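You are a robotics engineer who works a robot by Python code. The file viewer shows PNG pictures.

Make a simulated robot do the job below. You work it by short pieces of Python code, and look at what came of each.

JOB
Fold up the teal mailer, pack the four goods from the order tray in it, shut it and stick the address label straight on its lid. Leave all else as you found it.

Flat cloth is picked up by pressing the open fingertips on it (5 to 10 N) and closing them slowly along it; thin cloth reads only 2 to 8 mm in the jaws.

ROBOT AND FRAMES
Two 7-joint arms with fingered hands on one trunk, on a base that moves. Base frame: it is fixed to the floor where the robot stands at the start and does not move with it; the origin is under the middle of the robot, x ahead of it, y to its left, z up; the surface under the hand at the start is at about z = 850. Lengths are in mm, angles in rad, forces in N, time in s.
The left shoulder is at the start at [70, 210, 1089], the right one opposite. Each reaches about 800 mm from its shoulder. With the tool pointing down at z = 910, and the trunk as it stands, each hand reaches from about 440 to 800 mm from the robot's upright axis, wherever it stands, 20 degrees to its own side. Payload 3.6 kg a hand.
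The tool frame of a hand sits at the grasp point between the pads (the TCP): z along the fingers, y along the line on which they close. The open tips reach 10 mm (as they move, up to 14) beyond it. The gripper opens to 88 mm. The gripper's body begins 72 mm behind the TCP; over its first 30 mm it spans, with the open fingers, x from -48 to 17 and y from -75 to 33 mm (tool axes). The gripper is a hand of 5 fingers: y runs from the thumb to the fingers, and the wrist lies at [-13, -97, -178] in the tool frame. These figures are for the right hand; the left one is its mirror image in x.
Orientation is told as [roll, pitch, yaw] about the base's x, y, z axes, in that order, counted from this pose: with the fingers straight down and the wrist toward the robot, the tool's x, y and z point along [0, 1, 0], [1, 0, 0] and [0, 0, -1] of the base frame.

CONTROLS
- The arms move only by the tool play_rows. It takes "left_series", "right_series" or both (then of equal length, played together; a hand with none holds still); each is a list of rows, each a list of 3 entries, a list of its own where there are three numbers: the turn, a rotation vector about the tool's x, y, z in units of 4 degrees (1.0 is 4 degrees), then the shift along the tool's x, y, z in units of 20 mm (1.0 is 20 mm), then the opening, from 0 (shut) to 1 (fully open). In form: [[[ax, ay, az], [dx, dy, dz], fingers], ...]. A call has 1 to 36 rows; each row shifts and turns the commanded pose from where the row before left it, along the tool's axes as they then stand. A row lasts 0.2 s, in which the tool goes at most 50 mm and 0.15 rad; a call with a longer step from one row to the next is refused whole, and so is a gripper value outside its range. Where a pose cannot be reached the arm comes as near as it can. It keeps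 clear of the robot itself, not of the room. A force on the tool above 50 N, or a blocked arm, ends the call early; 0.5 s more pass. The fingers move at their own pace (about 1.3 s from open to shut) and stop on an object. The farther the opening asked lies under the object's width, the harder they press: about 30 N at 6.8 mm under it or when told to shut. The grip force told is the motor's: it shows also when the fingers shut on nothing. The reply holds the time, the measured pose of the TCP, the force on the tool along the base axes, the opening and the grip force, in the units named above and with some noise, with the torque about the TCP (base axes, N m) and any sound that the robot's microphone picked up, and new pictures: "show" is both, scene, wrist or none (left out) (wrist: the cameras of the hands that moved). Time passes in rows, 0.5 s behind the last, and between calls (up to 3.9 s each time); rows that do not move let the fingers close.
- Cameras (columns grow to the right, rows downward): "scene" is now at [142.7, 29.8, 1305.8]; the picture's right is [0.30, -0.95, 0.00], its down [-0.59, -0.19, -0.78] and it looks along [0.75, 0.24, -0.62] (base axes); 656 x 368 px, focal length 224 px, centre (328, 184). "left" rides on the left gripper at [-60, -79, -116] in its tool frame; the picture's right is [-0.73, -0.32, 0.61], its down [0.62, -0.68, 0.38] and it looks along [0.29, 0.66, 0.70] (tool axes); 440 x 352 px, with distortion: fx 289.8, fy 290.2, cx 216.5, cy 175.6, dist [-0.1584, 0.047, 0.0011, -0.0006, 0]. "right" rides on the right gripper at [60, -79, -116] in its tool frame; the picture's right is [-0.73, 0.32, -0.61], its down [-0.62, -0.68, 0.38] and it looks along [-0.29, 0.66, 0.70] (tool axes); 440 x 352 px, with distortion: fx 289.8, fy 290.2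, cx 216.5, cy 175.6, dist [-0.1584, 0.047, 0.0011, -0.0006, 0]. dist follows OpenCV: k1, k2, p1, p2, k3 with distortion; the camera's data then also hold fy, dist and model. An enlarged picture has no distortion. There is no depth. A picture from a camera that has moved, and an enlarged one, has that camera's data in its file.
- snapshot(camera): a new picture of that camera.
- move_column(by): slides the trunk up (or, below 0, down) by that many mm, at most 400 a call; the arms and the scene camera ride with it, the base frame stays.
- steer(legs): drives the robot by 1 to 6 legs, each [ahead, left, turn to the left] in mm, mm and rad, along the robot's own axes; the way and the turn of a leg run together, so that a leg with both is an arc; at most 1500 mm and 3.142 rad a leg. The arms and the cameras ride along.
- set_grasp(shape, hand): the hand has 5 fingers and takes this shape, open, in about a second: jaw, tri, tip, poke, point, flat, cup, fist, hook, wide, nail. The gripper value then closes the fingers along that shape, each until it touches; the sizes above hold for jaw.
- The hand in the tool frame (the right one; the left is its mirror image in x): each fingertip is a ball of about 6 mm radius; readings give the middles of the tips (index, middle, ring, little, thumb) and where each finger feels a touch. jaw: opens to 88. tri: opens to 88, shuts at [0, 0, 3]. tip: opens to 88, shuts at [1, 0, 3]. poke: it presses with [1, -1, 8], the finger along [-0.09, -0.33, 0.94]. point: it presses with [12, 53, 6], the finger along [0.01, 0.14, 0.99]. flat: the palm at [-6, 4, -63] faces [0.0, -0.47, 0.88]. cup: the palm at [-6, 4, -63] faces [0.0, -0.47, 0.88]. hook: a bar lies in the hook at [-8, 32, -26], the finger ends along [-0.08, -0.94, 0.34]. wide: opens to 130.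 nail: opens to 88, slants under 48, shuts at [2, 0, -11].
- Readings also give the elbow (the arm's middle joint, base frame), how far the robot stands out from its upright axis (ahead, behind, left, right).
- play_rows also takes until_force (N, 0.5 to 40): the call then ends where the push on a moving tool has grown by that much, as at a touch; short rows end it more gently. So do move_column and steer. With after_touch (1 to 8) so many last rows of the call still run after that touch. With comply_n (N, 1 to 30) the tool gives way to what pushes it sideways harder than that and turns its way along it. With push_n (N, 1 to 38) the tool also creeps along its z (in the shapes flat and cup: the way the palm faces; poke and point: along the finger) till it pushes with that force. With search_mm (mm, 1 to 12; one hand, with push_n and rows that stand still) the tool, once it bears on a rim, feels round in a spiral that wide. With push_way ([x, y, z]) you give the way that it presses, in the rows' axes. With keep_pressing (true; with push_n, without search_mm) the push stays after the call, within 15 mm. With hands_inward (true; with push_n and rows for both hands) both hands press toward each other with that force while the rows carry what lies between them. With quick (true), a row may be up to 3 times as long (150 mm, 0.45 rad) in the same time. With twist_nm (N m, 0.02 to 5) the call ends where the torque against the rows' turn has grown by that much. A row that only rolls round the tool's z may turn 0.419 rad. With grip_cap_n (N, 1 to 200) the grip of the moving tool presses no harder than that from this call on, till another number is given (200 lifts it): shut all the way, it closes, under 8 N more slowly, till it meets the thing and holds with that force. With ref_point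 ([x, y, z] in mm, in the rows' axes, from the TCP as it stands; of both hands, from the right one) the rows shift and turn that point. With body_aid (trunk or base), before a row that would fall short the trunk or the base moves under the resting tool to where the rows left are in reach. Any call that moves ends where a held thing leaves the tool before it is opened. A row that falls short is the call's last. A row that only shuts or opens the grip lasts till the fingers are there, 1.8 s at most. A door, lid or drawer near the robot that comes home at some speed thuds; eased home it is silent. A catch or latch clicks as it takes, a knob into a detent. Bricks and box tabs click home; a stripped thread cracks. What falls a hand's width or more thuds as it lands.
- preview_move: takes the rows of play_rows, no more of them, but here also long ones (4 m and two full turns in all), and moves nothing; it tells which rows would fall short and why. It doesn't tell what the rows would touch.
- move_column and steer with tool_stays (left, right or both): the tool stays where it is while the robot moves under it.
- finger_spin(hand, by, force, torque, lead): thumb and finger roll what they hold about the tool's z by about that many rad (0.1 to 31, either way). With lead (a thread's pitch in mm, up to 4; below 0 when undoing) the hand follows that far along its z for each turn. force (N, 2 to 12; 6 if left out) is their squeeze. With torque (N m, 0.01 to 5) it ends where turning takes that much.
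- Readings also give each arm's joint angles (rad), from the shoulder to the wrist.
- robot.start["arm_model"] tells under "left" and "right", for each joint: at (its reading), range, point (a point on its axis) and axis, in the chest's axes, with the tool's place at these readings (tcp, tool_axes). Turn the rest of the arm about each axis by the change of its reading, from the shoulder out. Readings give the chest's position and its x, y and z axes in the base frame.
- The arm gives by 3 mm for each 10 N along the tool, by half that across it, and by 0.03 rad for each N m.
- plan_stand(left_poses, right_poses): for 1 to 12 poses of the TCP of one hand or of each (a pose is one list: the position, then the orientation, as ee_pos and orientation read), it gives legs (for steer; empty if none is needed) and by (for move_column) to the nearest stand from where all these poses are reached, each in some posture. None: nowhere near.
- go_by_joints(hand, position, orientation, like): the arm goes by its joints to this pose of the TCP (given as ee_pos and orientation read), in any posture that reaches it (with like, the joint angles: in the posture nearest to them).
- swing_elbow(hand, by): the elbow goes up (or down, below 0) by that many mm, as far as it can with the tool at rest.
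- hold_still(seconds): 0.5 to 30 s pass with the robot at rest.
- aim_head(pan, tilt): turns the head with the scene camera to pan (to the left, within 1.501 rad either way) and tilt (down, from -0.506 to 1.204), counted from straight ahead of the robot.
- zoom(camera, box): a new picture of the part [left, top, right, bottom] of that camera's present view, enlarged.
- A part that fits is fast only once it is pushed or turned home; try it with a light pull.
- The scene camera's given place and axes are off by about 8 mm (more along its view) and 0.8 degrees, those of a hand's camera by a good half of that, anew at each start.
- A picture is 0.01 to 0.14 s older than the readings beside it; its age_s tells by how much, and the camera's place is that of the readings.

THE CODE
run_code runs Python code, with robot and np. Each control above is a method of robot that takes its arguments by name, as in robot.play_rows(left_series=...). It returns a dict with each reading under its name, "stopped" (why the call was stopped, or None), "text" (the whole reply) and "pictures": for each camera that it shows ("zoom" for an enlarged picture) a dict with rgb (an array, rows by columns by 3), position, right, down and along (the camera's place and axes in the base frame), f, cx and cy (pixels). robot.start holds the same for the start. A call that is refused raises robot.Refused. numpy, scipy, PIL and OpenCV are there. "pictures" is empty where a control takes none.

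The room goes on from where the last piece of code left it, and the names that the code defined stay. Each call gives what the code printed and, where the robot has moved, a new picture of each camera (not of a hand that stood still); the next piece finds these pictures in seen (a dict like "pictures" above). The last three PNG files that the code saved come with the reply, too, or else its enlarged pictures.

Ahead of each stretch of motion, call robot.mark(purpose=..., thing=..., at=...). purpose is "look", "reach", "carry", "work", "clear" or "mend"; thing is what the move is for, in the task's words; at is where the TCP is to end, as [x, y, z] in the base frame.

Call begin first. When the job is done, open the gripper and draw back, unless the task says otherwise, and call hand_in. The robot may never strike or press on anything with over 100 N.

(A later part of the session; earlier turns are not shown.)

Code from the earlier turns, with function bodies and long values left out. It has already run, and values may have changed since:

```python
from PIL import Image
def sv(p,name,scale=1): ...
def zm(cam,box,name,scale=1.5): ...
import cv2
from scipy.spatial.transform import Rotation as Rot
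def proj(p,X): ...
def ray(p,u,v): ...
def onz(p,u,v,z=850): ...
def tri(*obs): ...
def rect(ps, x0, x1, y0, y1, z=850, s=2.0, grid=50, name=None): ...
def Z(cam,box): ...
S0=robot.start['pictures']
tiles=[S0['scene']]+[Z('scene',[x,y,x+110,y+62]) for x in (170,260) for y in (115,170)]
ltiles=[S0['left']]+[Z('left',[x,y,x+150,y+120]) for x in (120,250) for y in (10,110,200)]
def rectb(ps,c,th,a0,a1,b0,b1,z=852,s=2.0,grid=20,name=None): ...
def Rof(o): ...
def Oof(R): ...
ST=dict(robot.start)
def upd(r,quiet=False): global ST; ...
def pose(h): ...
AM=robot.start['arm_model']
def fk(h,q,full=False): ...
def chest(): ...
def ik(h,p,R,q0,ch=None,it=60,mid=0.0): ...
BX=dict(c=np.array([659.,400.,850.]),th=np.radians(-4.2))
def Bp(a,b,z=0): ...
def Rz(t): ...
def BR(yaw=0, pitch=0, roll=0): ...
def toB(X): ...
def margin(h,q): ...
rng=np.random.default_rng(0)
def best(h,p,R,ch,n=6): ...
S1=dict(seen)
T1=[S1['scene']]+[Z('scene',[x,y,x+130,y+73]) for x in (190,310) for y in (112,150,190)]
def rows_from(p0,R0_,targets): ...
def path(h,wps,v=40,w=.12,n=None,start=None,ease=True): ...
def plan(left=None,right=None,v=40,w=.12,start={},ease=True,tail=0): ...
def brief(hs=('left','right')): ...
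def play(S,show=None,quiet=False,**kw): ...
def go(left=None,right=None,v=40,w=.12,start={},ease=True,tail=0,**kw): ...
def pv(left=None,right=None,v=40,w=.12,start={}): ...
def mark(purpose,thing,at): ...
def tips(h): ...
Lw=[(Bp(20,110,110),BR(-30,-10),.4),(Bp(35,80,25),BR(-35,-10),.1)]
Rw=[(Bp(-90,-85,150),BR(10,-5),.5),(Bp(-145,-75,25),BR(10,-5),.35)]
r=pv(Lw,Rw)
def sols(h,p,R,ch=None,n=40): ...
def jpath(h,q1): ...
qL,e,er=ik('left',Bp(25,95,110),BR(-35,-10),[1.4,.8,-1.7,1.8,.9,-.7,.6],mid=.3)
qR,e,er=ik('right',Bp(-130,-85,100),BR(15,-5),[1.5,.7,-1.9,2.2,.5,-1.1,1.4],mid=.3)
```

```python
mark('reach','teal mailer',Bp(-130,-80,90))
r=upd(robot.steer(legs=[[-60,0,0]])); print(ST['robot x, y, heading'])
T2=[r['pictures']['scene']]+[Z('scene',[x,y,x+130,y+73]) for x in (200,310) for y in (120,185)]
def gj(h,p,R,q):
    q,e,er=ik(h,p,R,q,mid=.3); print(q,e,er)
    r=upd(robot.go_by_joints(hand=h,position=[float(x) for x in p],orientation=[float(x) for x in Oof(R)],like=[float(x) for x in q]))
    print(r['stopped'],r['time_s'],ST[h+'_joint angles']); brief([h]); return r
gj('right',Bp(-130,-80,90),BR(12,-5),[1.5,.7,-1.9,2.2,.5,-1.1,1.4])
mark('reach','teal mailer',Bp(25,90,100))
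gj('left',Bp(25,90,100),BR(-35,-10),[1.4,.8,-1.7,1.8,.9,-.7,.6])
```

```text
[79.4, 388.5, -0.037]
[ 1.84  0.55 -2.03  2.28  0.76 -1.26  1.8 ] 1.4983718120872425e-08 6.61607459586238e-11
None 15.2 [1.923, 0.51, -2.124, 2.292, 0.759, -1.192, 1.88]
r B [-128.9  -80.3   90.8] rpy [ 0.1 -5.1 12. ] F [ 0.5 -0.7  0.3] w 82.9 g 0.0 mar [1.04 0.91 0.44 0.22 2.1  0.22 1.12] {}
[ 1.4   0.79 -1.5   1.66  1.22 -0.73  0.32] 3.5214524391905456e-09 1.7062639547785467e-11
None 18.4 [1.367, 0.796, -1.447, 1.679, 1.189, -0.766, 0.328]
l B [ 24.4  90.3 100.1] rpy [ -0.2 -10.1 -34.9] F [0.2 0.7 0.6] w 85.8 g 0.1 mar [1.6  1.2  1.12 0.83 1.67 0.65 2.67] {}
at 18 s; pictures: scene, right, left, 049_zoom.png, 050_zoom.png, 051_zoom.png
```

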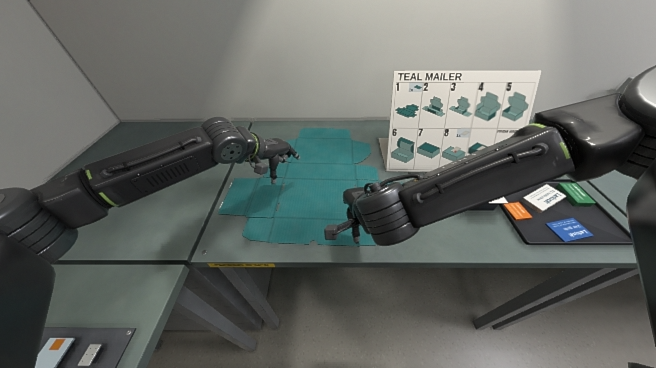

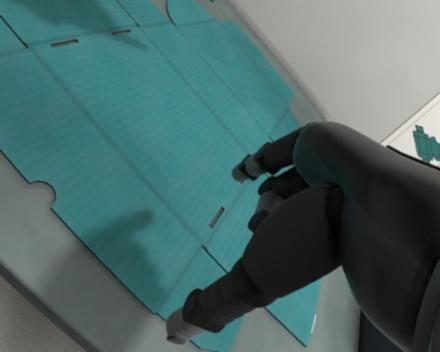

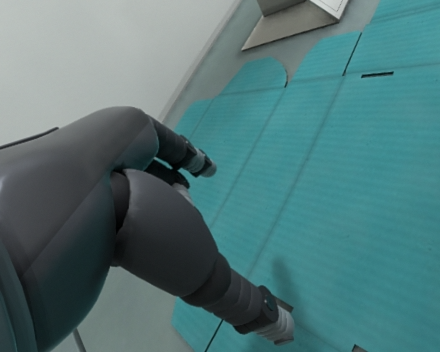

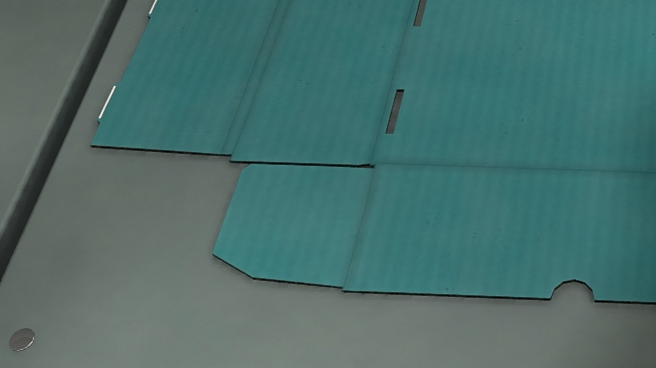

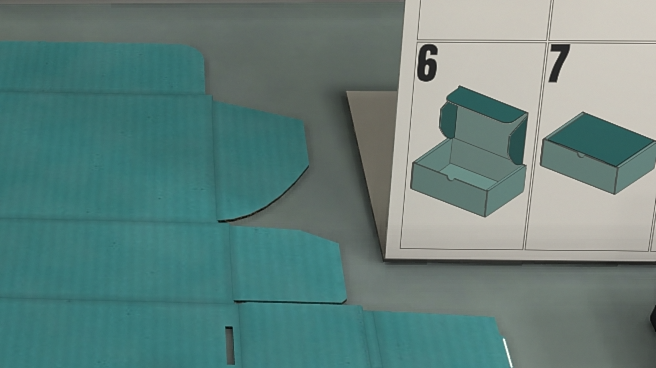

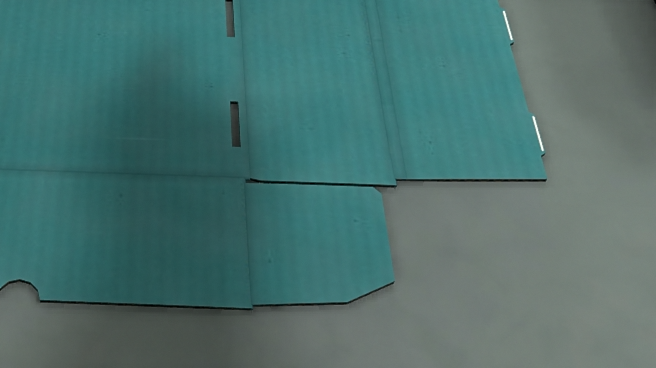

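```python
S2=dict(seen)
def tilesof(cam,base):
    return [base]+[Z(cam,[x,y,x+220,y+176]) for x in (0,110,220) for y in (0,88,176)]
RT2=tilesof('right',S2['right']); LT2=tilesof('left',S2['left'])
def teal(im):
    f=im.astype(np.float32); t=((f[...,1]+f[...,2])/2-f[...,0])/(f.sum(-1)/3+25)
    return np.clip((t-.2)/.2,0,1).astype(np.float32)
C0=[659,400]; TH0=np.radians(-4.2); sc=3
def RB(ps): return rectb(ps,C0,TH0,-200,410,-310,310,s=sc,grid=0)
ref=teal(RB(T1))
KP=[(62,115),(31,115),(-20,115),(-51,115),(62,-112),(31,-112),(-20,-112),(-51,-112),(-141,4),(-151,120),(-152,-114),(-133,191),(-134,-187),(-67,281),(77,281),(-68,-280),(79,-282),(164,112),(164,-112),(144,190),(145,-190),(283,176),(285,-179),(-75,195),(-75,-192),(85,194),(85,-194),(310,106),(312,-108),(-75,120),(-75,-117),(85,120),(85,-118)]
views=[('scene',tiles),('scene',T1),('scene',T2),('left',ltiles),('left',[S1['left']]),('right',[S1['right']]),('right',RT2),('left',LT2)]
OBS=[]
for vi,(cam,ps) in enumerate(views):
    raw=RB(ps); im=teal(raw); n=0; line=[]
    for k,(a,b) in enumerate(KP):
        r0=int((410-a)*sc); c0=int((310-b)*sc); h=13*sc; m=(14 if a>150 else 9)*sc
        if min(r0,c0)-h-m<0 or c0+h+m>im.shape[1]: m=min(m,c0-h,im.shape[1]-c0-h)
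        tp=ref[r0-h:r0+h,c0-h:c0+h]; win=im[r0-h-m:r0+h+m,c0-h-m:c0+h+m]
        res=cv2.matchTemplate(win,tp,cv2.TM_CCOEFF_NORMED); _,mx,_,loc=cv2.minMaxLoc(res)
        if mx>.85 and 0<loc[0]<2*m and 0<loc[1]<2*m:
            aa=a-(loc[1]-m)/sc; bb=b-(loc[0]-m)/sc
            X=np.array([C0[0]+aa*np.cos(TH0)-bb*np.sin(TH0),C0[1]+aa*np.sin(TH0)+bb*np.cos(TH0),852])
            p=ps[0]; d=X-np.array(p['position']); M=np.array([p['right'],p['down'],p['along']])
            OBS.append((vi,cam,k,np.array(p['position'],float),M,M@d/np.linalg.norm(d))); line.append((k,round(aa-a,1),round(bb-b,1)))
    print(cam,line)
```

```text
scene [(0, 0.0, -1.3), (1, 0.0, -1.3), (2, 0.0, -1.7), (3, 0.7, -2.0), (4, -0.7, 1.3), (5, -0.7, 1.3), (6, -0.3, 1.3), (7, 0.0, 1.0), (8, 0.3, -1.0), (9, 0.3, -3.0), (10, 0.0, -0.3), (12, 0.0, 2.3), (15, -0.3, 3.7), (16, -0.7, 4.0), (17, -0.3, -1.3), (18, 0.0, 1.7), (19, 0.0, -2.0), (20, -0.3, 3.3), (21, 0.3, -1.0), (22, -0.3, 3.3), (23, 0.3, -3.3), (24, 0.0, 2.0), (25, 0.0, -3.0), (26, -0.3, 2.7), (27, 0.0, -0.3), (28, -0.7, 1.3)]
scene [(0, 0.0, 0.0), (1, 0.0, 0.0), (2, 0.0, 0.0), (3, 0.0, 0.0), (4, 0.0, 0.0), (5, 0.0, 0.0), (6, 0.0, 0.0), (7, 0.0, 0.0), (8, 0.0, 0.0), (9, 0.0, 0.0), (10, 0.0, 0.0), (11, 0.0, 0.0), (12, 0.0, 0.0), (13, 0.0, 0.0), (14, 0.0, 0.0), (15, 0.0, 0.0), (16, 0.0, 0.0), (17, 0.0, 0.0), (18, 0.0, 0.0), (19, 0.0, 0.0), (20, 0.0, 0.0), (21, 0.0, 0.0), (22, 0.0, 0.0), (23, 0.0, 0.0), (24, 0.0, 0.0), (25, 0.0, 0.0), (26, 0.0, 0.0), (27, 0.0, 0.0), (28, 0.0, 0.0), (29, 0.0, 0.0), (30, 0.0, 0.0), (31, 0.0, 0.0), (32, 0.0, 0.0)]
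scene [(0, 0.0, -1.0), (1, 0.3, -1.0), (2, 0.3, -1.0), (3, 0.7, -1.0), (4, 0.0, -0.7), (5, 0.0, -0.7), (6, 0.0, -0.7), (7, 0.7, -0.7), (8, 0.7, -0.7), (9, 0.7, -0.7), (10, 0.7, -0.7), (11, 0.3, -1.0), (12, 0.7, -0.3), (13, 0.7, -1.0), (14, 0.3, -1.0), (15, 0.7, 0.0), (16, 0.0, 0.3), (17, 0.0, -1.0), (18, 0.0, -0.7), (19, 0.0, -1.0), (20, 0.0, -0.3), (21, -0.3, -1.0), (22, -0.7, -0.3), (23, 0.3, -1.0), (24, 0.7, -0.3), (25, 0.3, -1.0), (26, 0.0, -0.3), (27, -0.3, -1.0), (28, -0.7, -0.3), (30, 0.7, -0.7), (31, 0.0, -1.0)]
left [(4, -7.0, 1.7), (5, -5.3, 1.3), (6, -4.0, 1.3), (7, -2.3, 1.3), (8, 0.0, -1.3), (10, 0.0, 1.0), (12, -0.3, 3.0), (13, -2.7, -8.7), (15, -2.7, 5.7), (16, -6.7, 6.7), (18, -10.0, 1.7), (24, -2.0, 3.0), (26, -7.0, 3.7)]
left [(0, -1.7, -3.0), (1, 2.0, -3.0), (2, 0.7, -3.3), (13, 2.3, -4.3), (14, 0.7, -4.7), (17, -2.7, -0.7), (19, -1.3, -4.0), (21, -5.0, -3.7), (23, 2.3, -3.7), (25, 0.3, -3.3), (27, -6.3, -1.7)]
right [(4, 0.0, 3.0), (5, 3.0, 2.7), (6, 2.7, 3.0), (18, -2.7, 3.0), (20, -3.0, 6.0), (21, -1.0, -2.7), (22, -8.0, 6.0), (26, -1.0, 6.0), (27, -2.7, -1.7), (28, -8.0, 3.3)]
right [(0, 1.0, -2.0), (1, 2.0, -2.3), (2, 3.0, -2.3), (3, 4.3, -2.3), (6, -1.3, 3.7), (7, 1.7, 3.3), (8, 5.3, -0.3), (10, 4.7, 6.3), (12, 3.7, 6.0), (17, -2.0, -0.7), (21, -3.3, -3.0), (27, -6.3, -2.3), (28, -13.3, 4.0)]
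left [(4, -7.0, 6.0), (5, -5.7, 6.0), (18, -10.7, 7.0), (19, -7.3, 0.7), (26, -7.7, 8.0)]
at 18 s; pictures: 070_zoom.png, 071_zoom.png, 072_zoom.png
```

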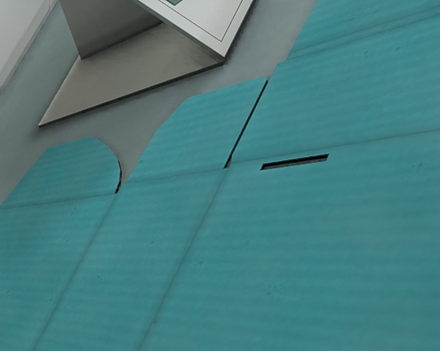

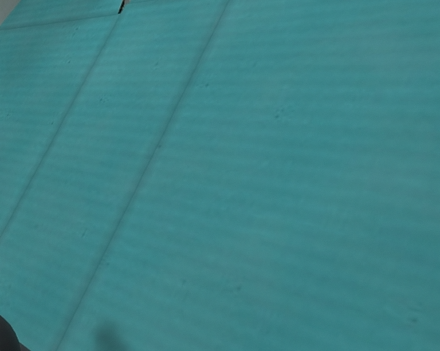

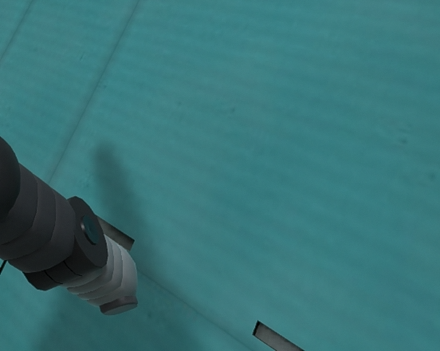

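```python
from scipy.optimize import least_squares
cams=['scene','left','right']; nk=len(KP); nv=len(views)
def kp0(k):
    a,b=KP[k]; return np.array([C0[0]+a*np.cos(TH0)-b*np.sin(TH0),C0[1]+a*np.sin(TH0)+b*np.cos(TH0)])
def resid(x,zs=3.):
    cp=x[:18].reshape(3,6); z=x[18]; K=x[19:19+2*nk].reshape(nk,2); vp=x[19+2*nk:].reshape(nv,6); r=[]
    Rs=[Rot.from_rotvec(c[3:]).as_matrix() for c in cp]; Rv=[Rot.from_rotvec(c[3:]).as_matrix() for c in vp]
    for vi,cam,k,o,M,d in OBS:
        ci=cams.index(cam); oo=o+M.T@cp[ci,:3]+vp[vi,:3]; dd=Rv[vi]@M.T@Rs[ci]@d
        X=np.r_[kp0(k)+K[k],z]; e=X-oo; dist=np.linalg.norm(e); r+=list(np.cross(e,dd)/(.25+dist*.0006))
    for ci in range(3):
        s=1 if ci==0 else .55
        r+=list(cp[ci,:3]/(np.array([4,4,7])*s))+list(cp[ci,3:]/(.009*s))
    r+=list((vp[:,:3]/.4).ravel())+list((vp[:,3:]/.0012).ravel())
    r.append((z-852)/zs); r+=list(K.ravel()/30)
    return np.array(r)
sol=least_squares(resid,np.r_[np.zeros(18),852,np.zeros(2*nk+6*nv)],loss='soft_l1',x_scale='jac')
x=sol.x; CAL={c:x[6*i:6*i+6] for i,c in enumerate(cams)}; print({c:(v[:3],np.degrees(v[3:])) for c,v in CAL.items()},x[18],sol.cost,len(OBS))
def cal(p,cam):
    q=dict(p); M=np.array([p['right'],p['down'],p['along']],float); c=CAL[cam]
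    q['position']=np.array(p['position'],float)+M.T@c[:3]; N=M.T@Rot.from_rotvec(c[3:]).as_matrix()
    q['right'],q['down'],q['along']=N[:,0],N[:,1],N[:,2]; return q
K=np.array([kp0(k) for k in range(nk)])+x[19:19+2*nk].reshape(nk,2)
c=K[:8].mean(0); d=K[:4].mean(0)-K[4:8].mean(0); print(c,np.degrees(np.arctan2(d[1],d[0]))-90,np.linalg.norm(d))
import matplotlib; matplotlib.use('Agg')
```

```text
{'scene': (array([ 1.3 , -0.87, 15.86]), array([-0.19, -0.43,  0.54])), 'left': (array([-0.81,  0.38,  6.42]), array([ 0.2 , -0.27,  0.34])), 'right': (array([-3.1 , -2.27, -0.44]), array([-0.24,  0.12, -0.09]))} 848.7235335037572 36.10904162435761 142
[667.65 404.02] -4.925760279342342 223.21572948670078
Traceback (most recent call last):
  File "code18", line 26, in <module>
    import matplotlib; matplotlib.use('Agg')
    ^^^^^^^^^^^^^^^^^
ModuleNotFoundError: No module named 'matplotlib'
at 18 s; pictures: none, as the robot has not moved
```

```python
BX['c']=np.array([665.,403.,850.]); BX['th']=np.radians(-4.8)
mark('reach','teal mailer',Bp(-150,-72,22))
go([(Bp(30,80,18),BR(-35,-10),.06)],[(Bp(-150,-72,22),BR(8,-6),.36)],v=25,tail=1)
print(ST['left_fingertips'],ST['right_fingertips']); print(tips('left')); print(tips('right'))
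zm('right',[110,130,310,290],'a.png',2.5); zm('left',[130,130,330,290],'b.png',2.5); zm('scene',[235,150,375,255],'c.png',2)
```

```text
t 20.5 stopped: None {"left joints allow a turn about the tool's z of": [1.396, -2.443], "right joints allow a turn about the tool's z of": [1.047, -1.222]}
l B [30.4 79.5 18.1] rpy [  0.1  -9.9 -35.2] F [ 0.6  0.1 -0.3] w 6.7 g 0.0 mar [1.74 1.12 1.09 0.97 1.76 0.79 2.72] {}
r B [-152.1  -72.2   23.2] rpy [-0.2 -5.7  8.1] F [ 0.1  0.1 -0.5] w 31.1 g 0.1 mar [1.23 0.79 0.39 0.26 2.28 0.07 0.92] {}
[[-3.5, 7.4, -10.9], [6.5, -2.7, -40.6], [21.3, -5.7, -47.3], [30.7, -7.3, -52.4], [-2.9, -9.3, -12.5]] [[1.4, 19.8, -11.2], [-7.5, -3.4, -40.1], [-21.3, -6.5, -47.0], [-31.4, -7.1, -52.3], [0.6, -23.6, -11.7]]
[[ 32.76  73.51  30.1 ]
 [ 26.2   90.3   57.65]
 [ 31.36 104.75  63.77]
 [ 34.77 113.84  68.54]
 [ 19.43  83.64  28.82]]
[[-133.9   -68.12   36.32]
 [-158.37  -80.49   62.79]
 [-160.17  -94.66   69.4 ]
 [-159.86 -104.8    74.65]
 [-176.59  -75.02   32.48]]
at 21 s; pictures: scene, right, left, a.png, b.png, c.png
```

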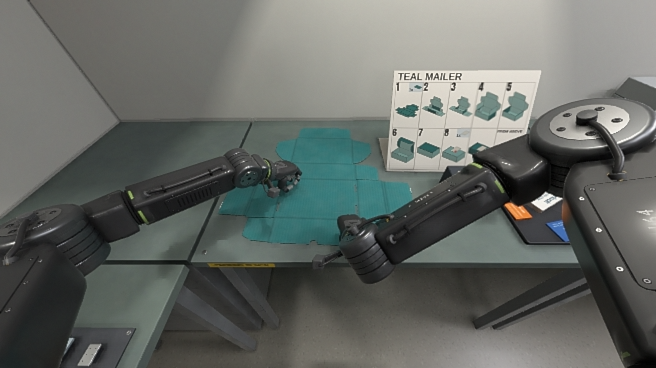

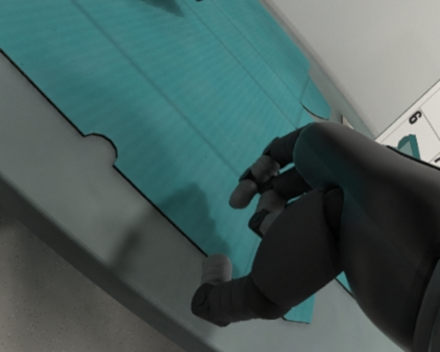

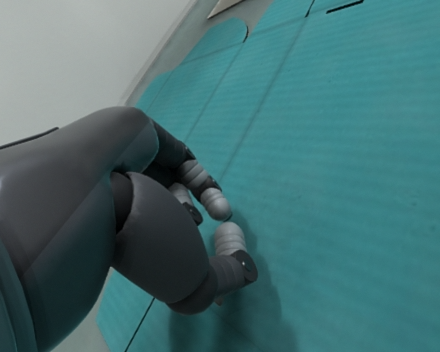

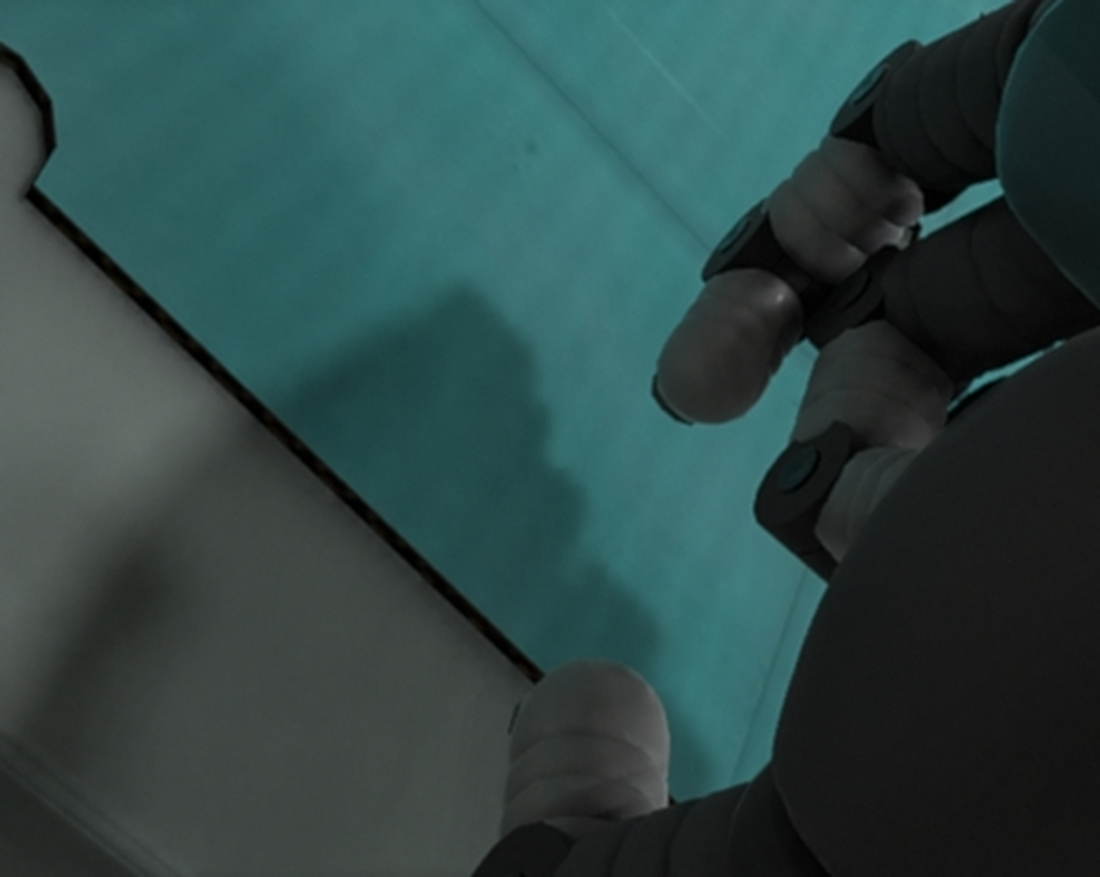

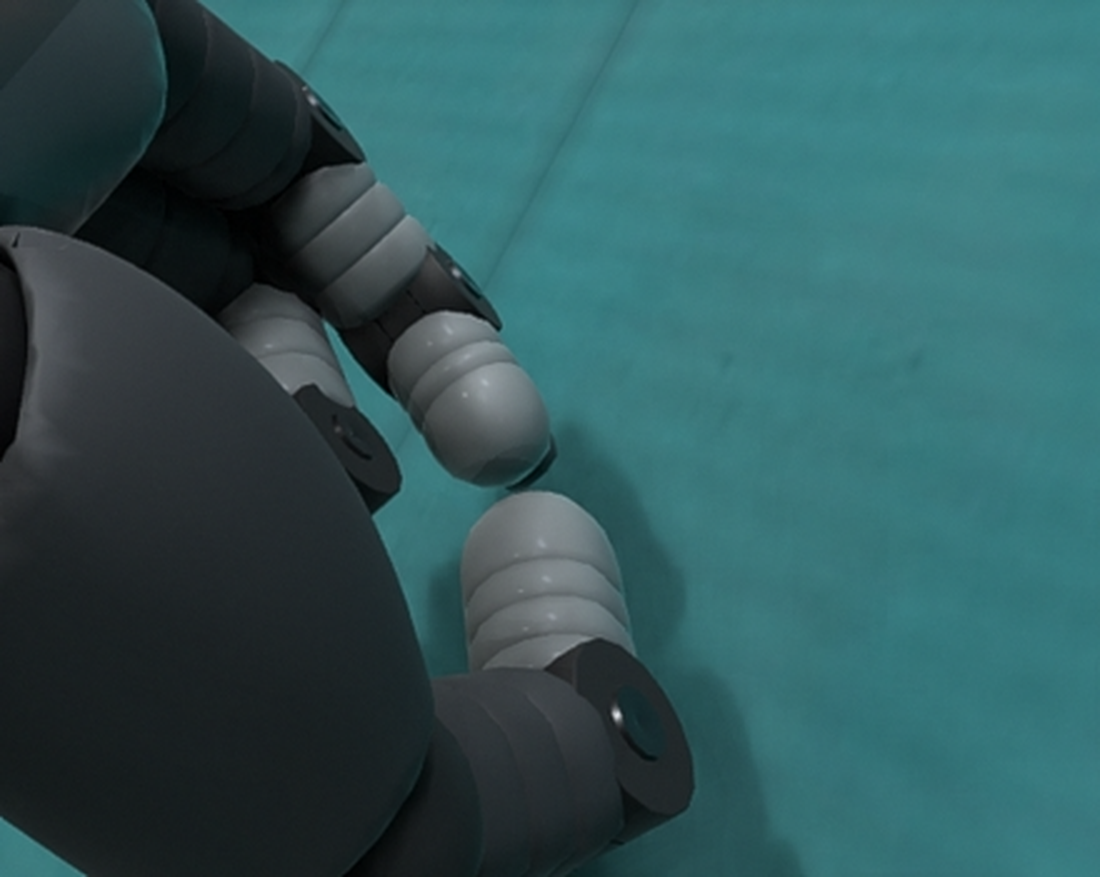

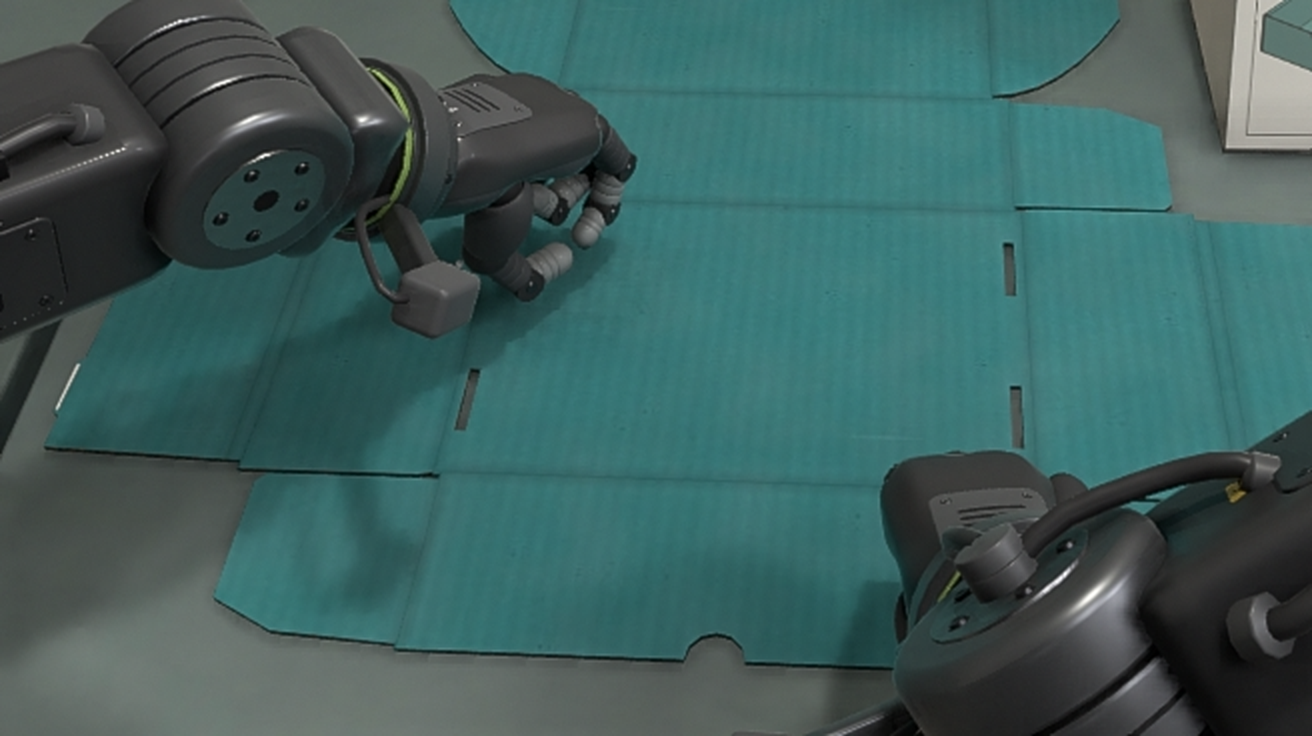

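```python
pl=cal(Z('left',[130,130,330,290]),'left'); pr=cal(Z('right',[110,150,310,350]),'right'); sv(pr,'a.png',2.5)
def intool(p,h,u,v,x=0):
    o,d=ray(p,u,v); P,R=pose(h); o=R.T@(o-P); d=R.T@d; return (o+d*(x-o[0])/d[0]).round(1)
for n,u,v,xx in [('thIP',635,715,-11),('iDIP',460,272,-11),('iPIP',318,110,-11),('thtip',543,560,-3),('itip',490,425,-3),('inail',535,472,-3),('mDIP',350,435,0)]:
    print(n,intool(pl,'left',u/2.5,v/2.5,xx))
def draw(p,pts,name=None,scale=2,col=(255,0,0),lines=None,im=None):
    if im is None: im=np.array(Image.fromarray(p['rgb']).resize((int(p['rgb'].shape[1]*scale),int(p['rgb'].shape[0]*scale)),Image.LANCZOS))
    for X in pts:
        u,v=proj(p,X)*scale
        if abs(u)<5e3 and abs(v)<5e3: cv2.drawMarker(im,(int(u),int(v)),col,cv2.MARKER_CROSS,9,1)
    for L in (lines or []):
        for A,B in zip(L,L[1:]):
            q=proj(p,np.linspace(A,B,8))*scale
            if np.abs(q).max()<8e3: cv2.polylines(im,[np.round(q*8).astype(np.int32)],False,col,1,cv2.LINE_AA,3)
    if name: Image.fromarray(im).save(name)
    return im
def wtips(h):
    p,R=pose(h); return [p+R@np.array(t) for t in ST[h+'_fingertips']]
draw(pl,wtips('left'),'b.png',2.5); draw(pr,wtips('right'),'a.png',2.5)
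ps=cal(Z('scene',[255,160,315,205]),'scene'); draw(ps,wtips('left'),'c.png',2)
```

```text
thIP [-11.  -28.1 -14.7]
iDIP [-11.   22.   -9.7]
iPIP [-11.   37.1 -24.3]
thtip [-3.  -4.6 -1.9]
itip [-3.  12.2 -0.7]
inail [-3.   8.   4.4]
mDIP [  0.    5.2 -21.1]
at 21 s; pictures: b.png, a.png, c.png
```

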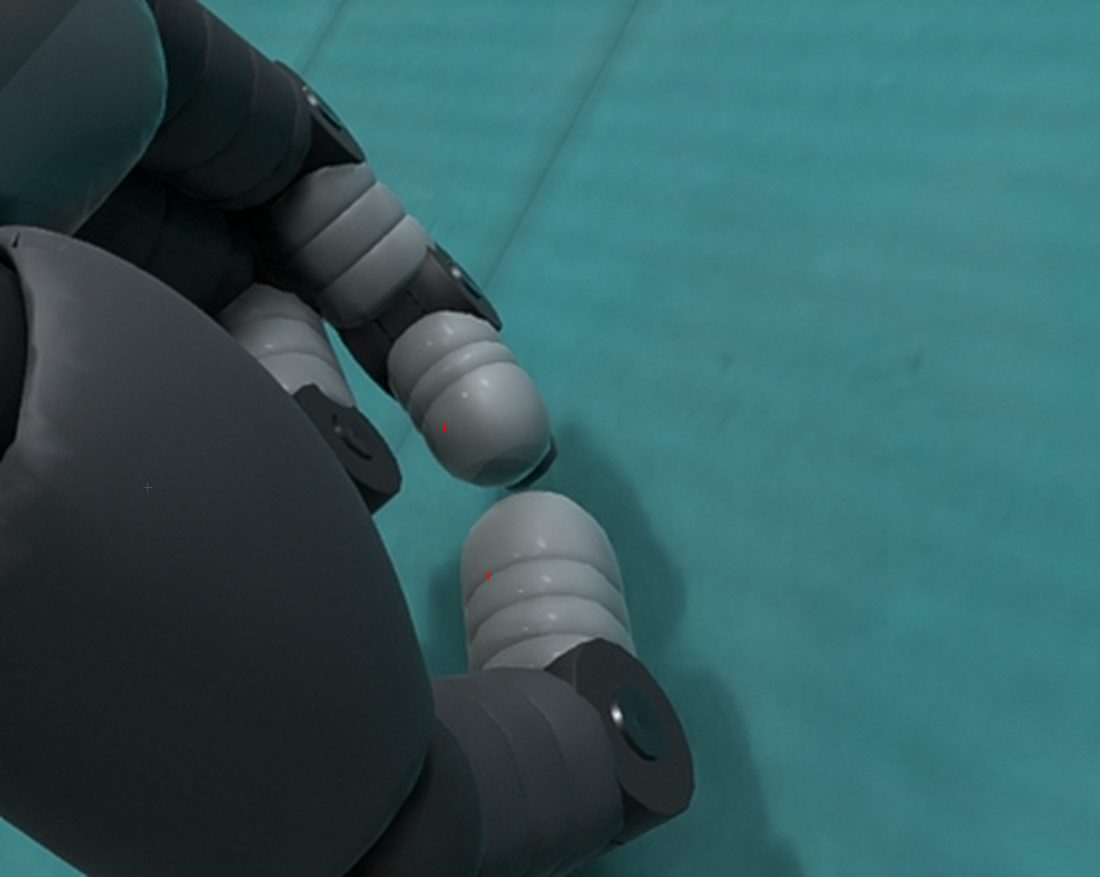

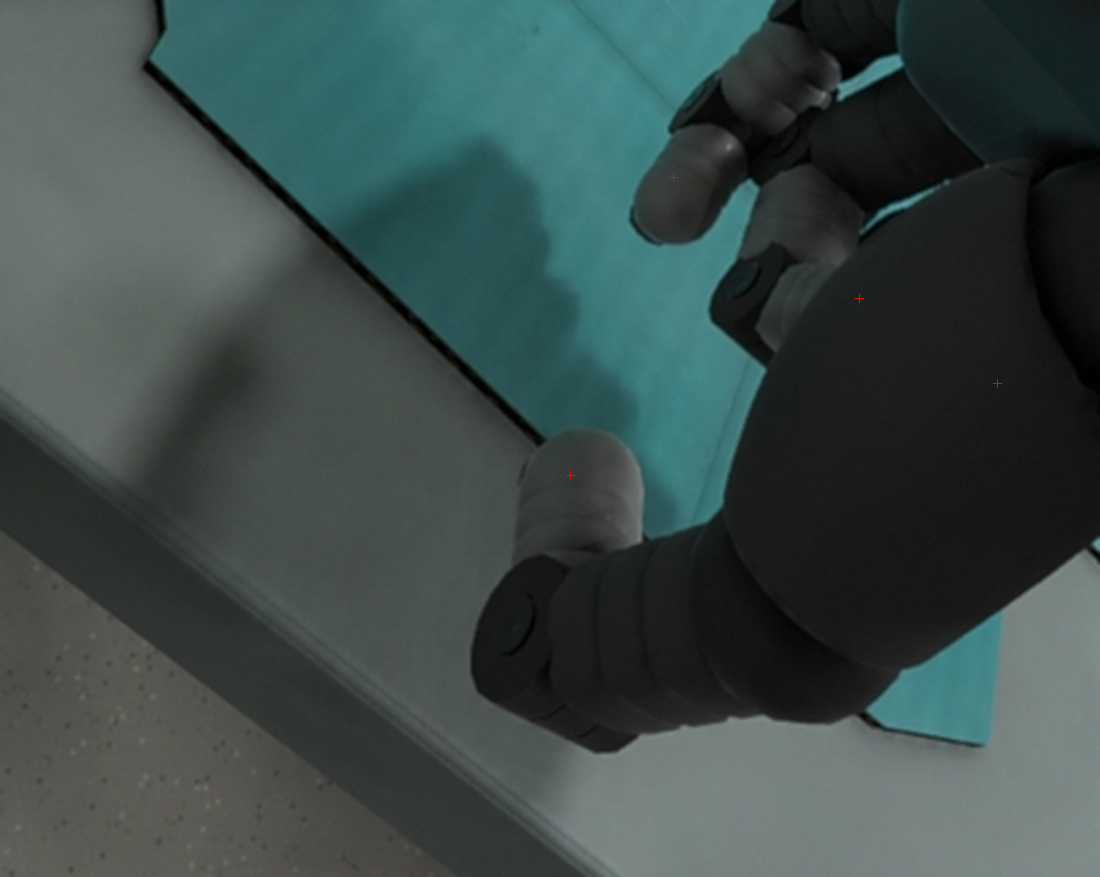

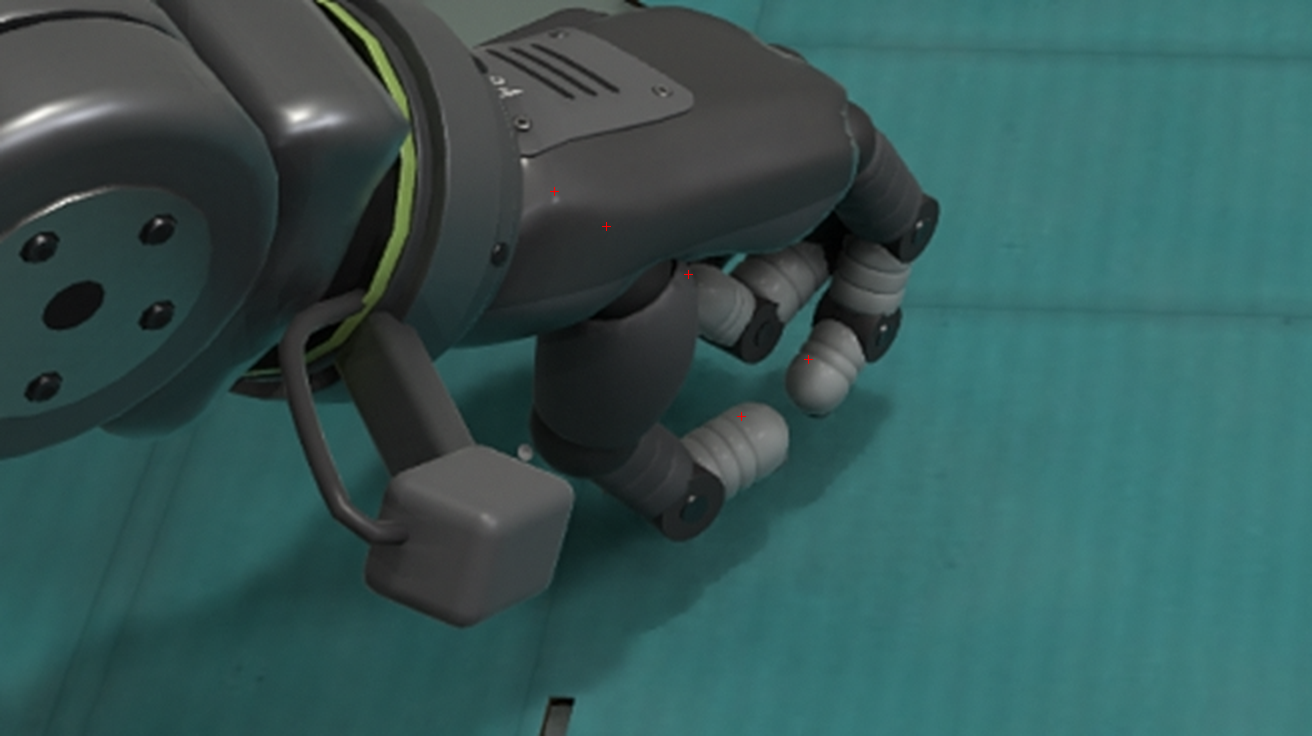

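```python
FT=[('left',pl_:=None)] if False else []
# fingertip observations for the calibration (raw cameras)
rawl=Z('left',[130,130,330,290]); rawr=Z('right',[110,150,310,350]); raws=Z('scene',[255,160,315,205])
wl=wtips('left'); wr=wtips('right')
FT=[('left',rawl,490/2.5,425/2.5,wl[0]),('left',rawl,541/2.5,560/2.5,wl[4]),('right',rawr,678/2.5,200/2.5,wr[0]),('right',rawr,581/2.5,482/2.5,wr[4]),('scene',raws,816/2,385/2,wl[0]),('scene',raws,758/2,435/2,wl[4])]
mark('reach','teal mailer',Bp(30,80,-3))
go([(Bp(30,80,-12),)],v=4,ease=False,until_force=3); print(tips('left')[[0,4]],ST['left_fingertips'])
mark('reach','teal mailer front wall',Bp(-143,-72,-4))
go(right=[(Bp(-143,-72,8),BR(8,-6)),(Bp(-143,-72,-12),)],v=4,ease=False,until_force=2.5); print(tips('right')[[0,4]],ST['right_fingertips'])
print(ST['text'])
zm('right',[110,150,310,350],'a.png',2.5)
```

```text
t 22.4 stopped: stopped in row 7 (left hand): the force on the tool changed by as much as was asked; the commanded pose now lies on the row's line, as far along as the tool got {'left_touch': [None, None, None, None, [-2.1, -10.1, -4.7]], "left joints allow a turn about the tool's z of": [0.175, -2.443], 'stopped in row 7 (left hand)': "the force on the tool changed by as much as was asked; the commanded pose now lies on the row's line, as far along as the tool got"}
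l B [30.5 79.8  0.4] rpy [  0.1  -9.9 -35.2] F [-1.3 -0.5  0.4] w 5.5 g 0.0 mar [1.78 1.1  1.08 1.01 1.78 0.82 2.73] {'left_touch': [None, None, None, None, [-2.1, -10.1, -4.7]]}
[[33.71 73.89 11.29]
 [20.74 84.38 10.12]] [[-3.0, 7.8, -9.7], [6.5, -2.7, -40.6], [21.7, -5.9, -46.0], [30.7, -7.3, -52.4], [-1.9, -8.8, -11.4]]
t 24.9 stopped: stopped in row 10 (right hand): the force on the tool changed by as much as was asked; the commanded pose now lies on the row's line, as far along as the tool got {'right_touch': [None, None, None, None, [0.6, -23.3, -4.8]], "right joints allow a turn about the tool's z of": [1.047, -1.222], 'stopped in row 10 (right hand)': "the force on the tool changed by as much as was asked; the commanded pose now lies on the row's line, as far along as the tool got"}
r B [-142.1  -72.2   -2.3] rpy [ 0.3 -6.1  8.1] F [ 1.2 -0.3  0.6] w 31.8 g 0.0 mar [1.31 0.78 0.36 0.32 2.36 0.1  0.92] {'right_touch': [None, None, None, None, [0.6, -23.3, -4.8]]}
[[-121.72  -68.1    10.89]
 [-165.3   -74.48    7.07]] [[1.3, 22.0, -10.9], [-8.1, -2.3, -39.6], [-20.9, -5.7, -46.5], [-31.4, -7.1, -52.3], [1.1, -22.2, -11.8]]
time_s: 24.9
left_ee_pos: [702.1, 480.0, 850.4]
left_orientation: [0.002, -0.172, -0.698]
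left_force: [-0.6, -0.7, -0.2]
left_ft_torque: [0.02, 0.02, 0.0]
left_grip_width: 5.8
left_grasp_force: 0.0
left_shape: nail
left_fingertips: [[-3.0, 7.8, -9.7], [6.5, -2.7, -40.6], [21.7, -5.9, -46.0], [30.7, -7.3, -52.4], [-1.6, -10.3, -12.4]]
left_joint angles: [1.192, 0.702, -1.482, 1.506, 1.086, -0.592, 0.272]
left_elbow: [400.0, 768.6, 1067.2]
right_ee_pos: [517.4, 342.9, 847.7]
right_orientation: [0.005, -0.107, 0.057]
right_force: [1.2, -0.4, 0.6]
right_ft_torque: [0.01, 0.02, -0.03]
right_grip_width: 31.8
right_grasp_force: 0.0
right_shape: nail
right_fingertips: [[1.3, 22.0, -10.9], [-8.1, -2.3, -39.6], [-20.9, -5.7, -46.5], [-31.4, -7.1, -52.3], [1.1, -22.2, -11.8]]
right_touch: [-, -, -, -, [0.6, -23.3, -4.8]]
right_joint angles: [1.662, 0.382, -2.201, 2.192, 0.501, -1.316, 2.084]
right_elbow: [438.1, 76.9, 1165.2]
right joints allow a turn about the tool's z of: [1.047, -1.222]
trunk travel left (down, up): [-696.0, 244.0]
robot x, y, heading: [79.4, 388.5, -0.037]
stands out: [655.0, 267.0, 455.0, 373.0]
chest position: [86.8, 392.0, 1159.8]
chest axes: [[0.9994, -0.0336, -0.0031], [0.0336, 0.9994, -0.0005], [0.0031, 0.0004, 1.0]]
head pan, tilt: [-0.002, 0.799]
stopped in row 10 (right hand): the force on the tool changed by as much as was asked; the commanded pose now lies on the row's line, as far along as the tool got
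at 25 s; pictures: scene, right, left, a.png
```

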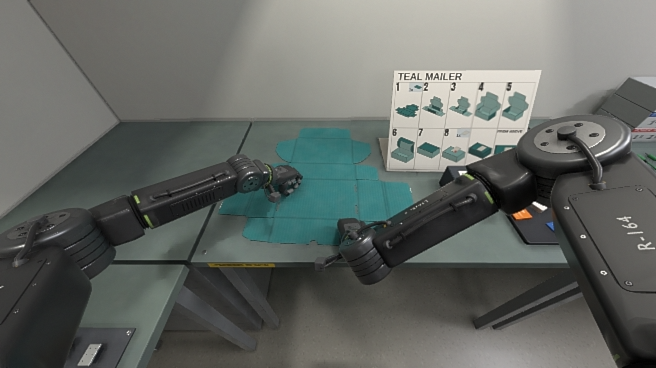

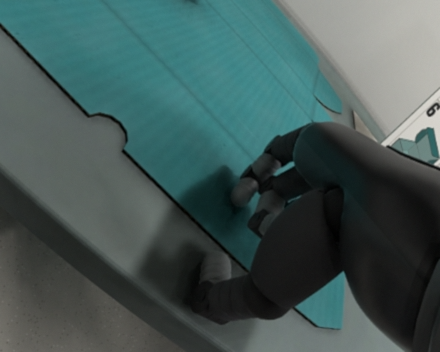

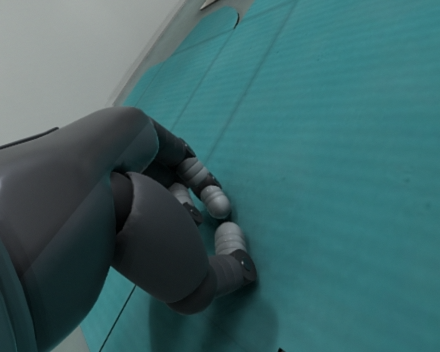

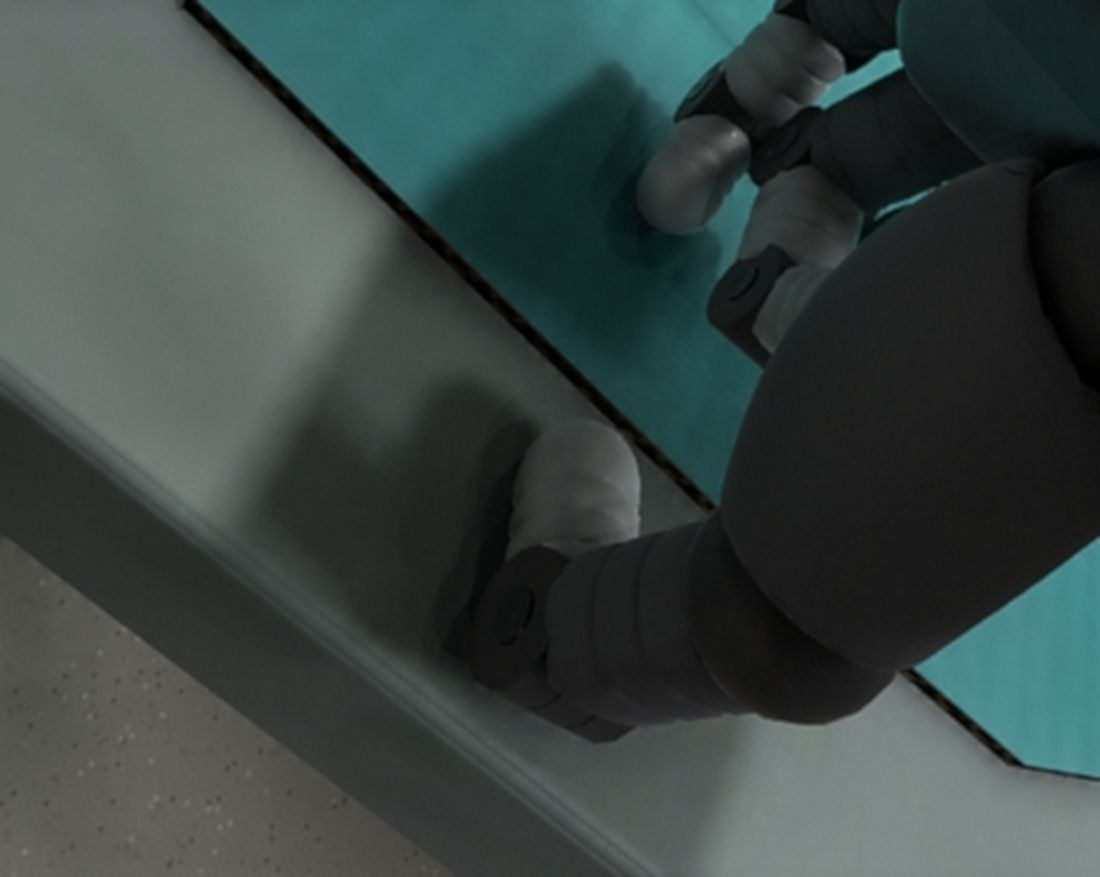

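```python
FTo=[]
for cam,p,u,v,X in FT:
    o,d=ray(p,u,v); M=np.array([p['right'],p['down'],p['along']],float); FTo.append((cam,o,M,M@d,X))
def resid2(x):
    r=list(resid(x,100.)); r.append((x[18]-852.4)/.3); cp=x[:18].reshape(3,6)
    for cam,o,M,d,X in FTo:
        ci=cams.index(cam); oo=o+M.T@cp[ci,:3]; dd=M.T@Rot.from_rotvec(cp[ci,3:]).as_matrix()@d
        r+=list(np.cross(X-oo,dd)/1.0)
    return np.array(r)
sol=least_squares(resid2,sol.x,loss='soft_l1',x_scale='jac')
x=sol.x; CAL={c:x[6*i:6*i+6] for i,c in enumerate(cams)}; print({c:(v[:3],np.degrees(v[3:])) for c,v in CAL.items()},x[18],sol.cost, resid2(x)[-18:])
K=np.array([kp0(k) for k in range(nk)])+x[19:19+2*nk].reshape(nk,2)
c=K[:8].mean(0); d=K[:4].mean(0)-K[4:8].mean(0); th=np.arctan2(d[1],d[0])-np.pi/2; print(c,np.degrees(th),np.linalg.norm(d))
BX['c']=np.r_[c,850.]; BX['th']=th
rectb([cal(p,'scene') for p in T1],c,th,-170,390,-290,290,z=852.4,s=2,name='a.png')
rectb([cal(Z('right',[0,0,440,352]),'right'),cal(Z('right',[60,100,310,300]),'right')],c,th,-190,-40,-130,60,z=852.4,s=5,grid=10,name='b.png')
```

```text
{'scene': (array([-1.38, -3.56, 12.98]), array([-0.15, -0.36,  0.56])), 'left': (array([-4.84,  0.62,  4.25]), array([ 0.25, -0.25,  0.36])), 'right': (array([-3.02, -5.23, -3.54]), array([-0.26,  0.2 , -0.07]))} 852.3185980303875 43.78002885837158 [ 0.08  0.32  0.01 -0.55  0.19 -0.62 -0.85 -0.57 -0.66 -0.71 -1.6   0.47  0.56  1.38  0.8  -0.39  0.24 -0.32]
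[667.95 406.14] -4.929141860343386 223.30977522149865
at 25 s; pictures: a.png, b.png
```

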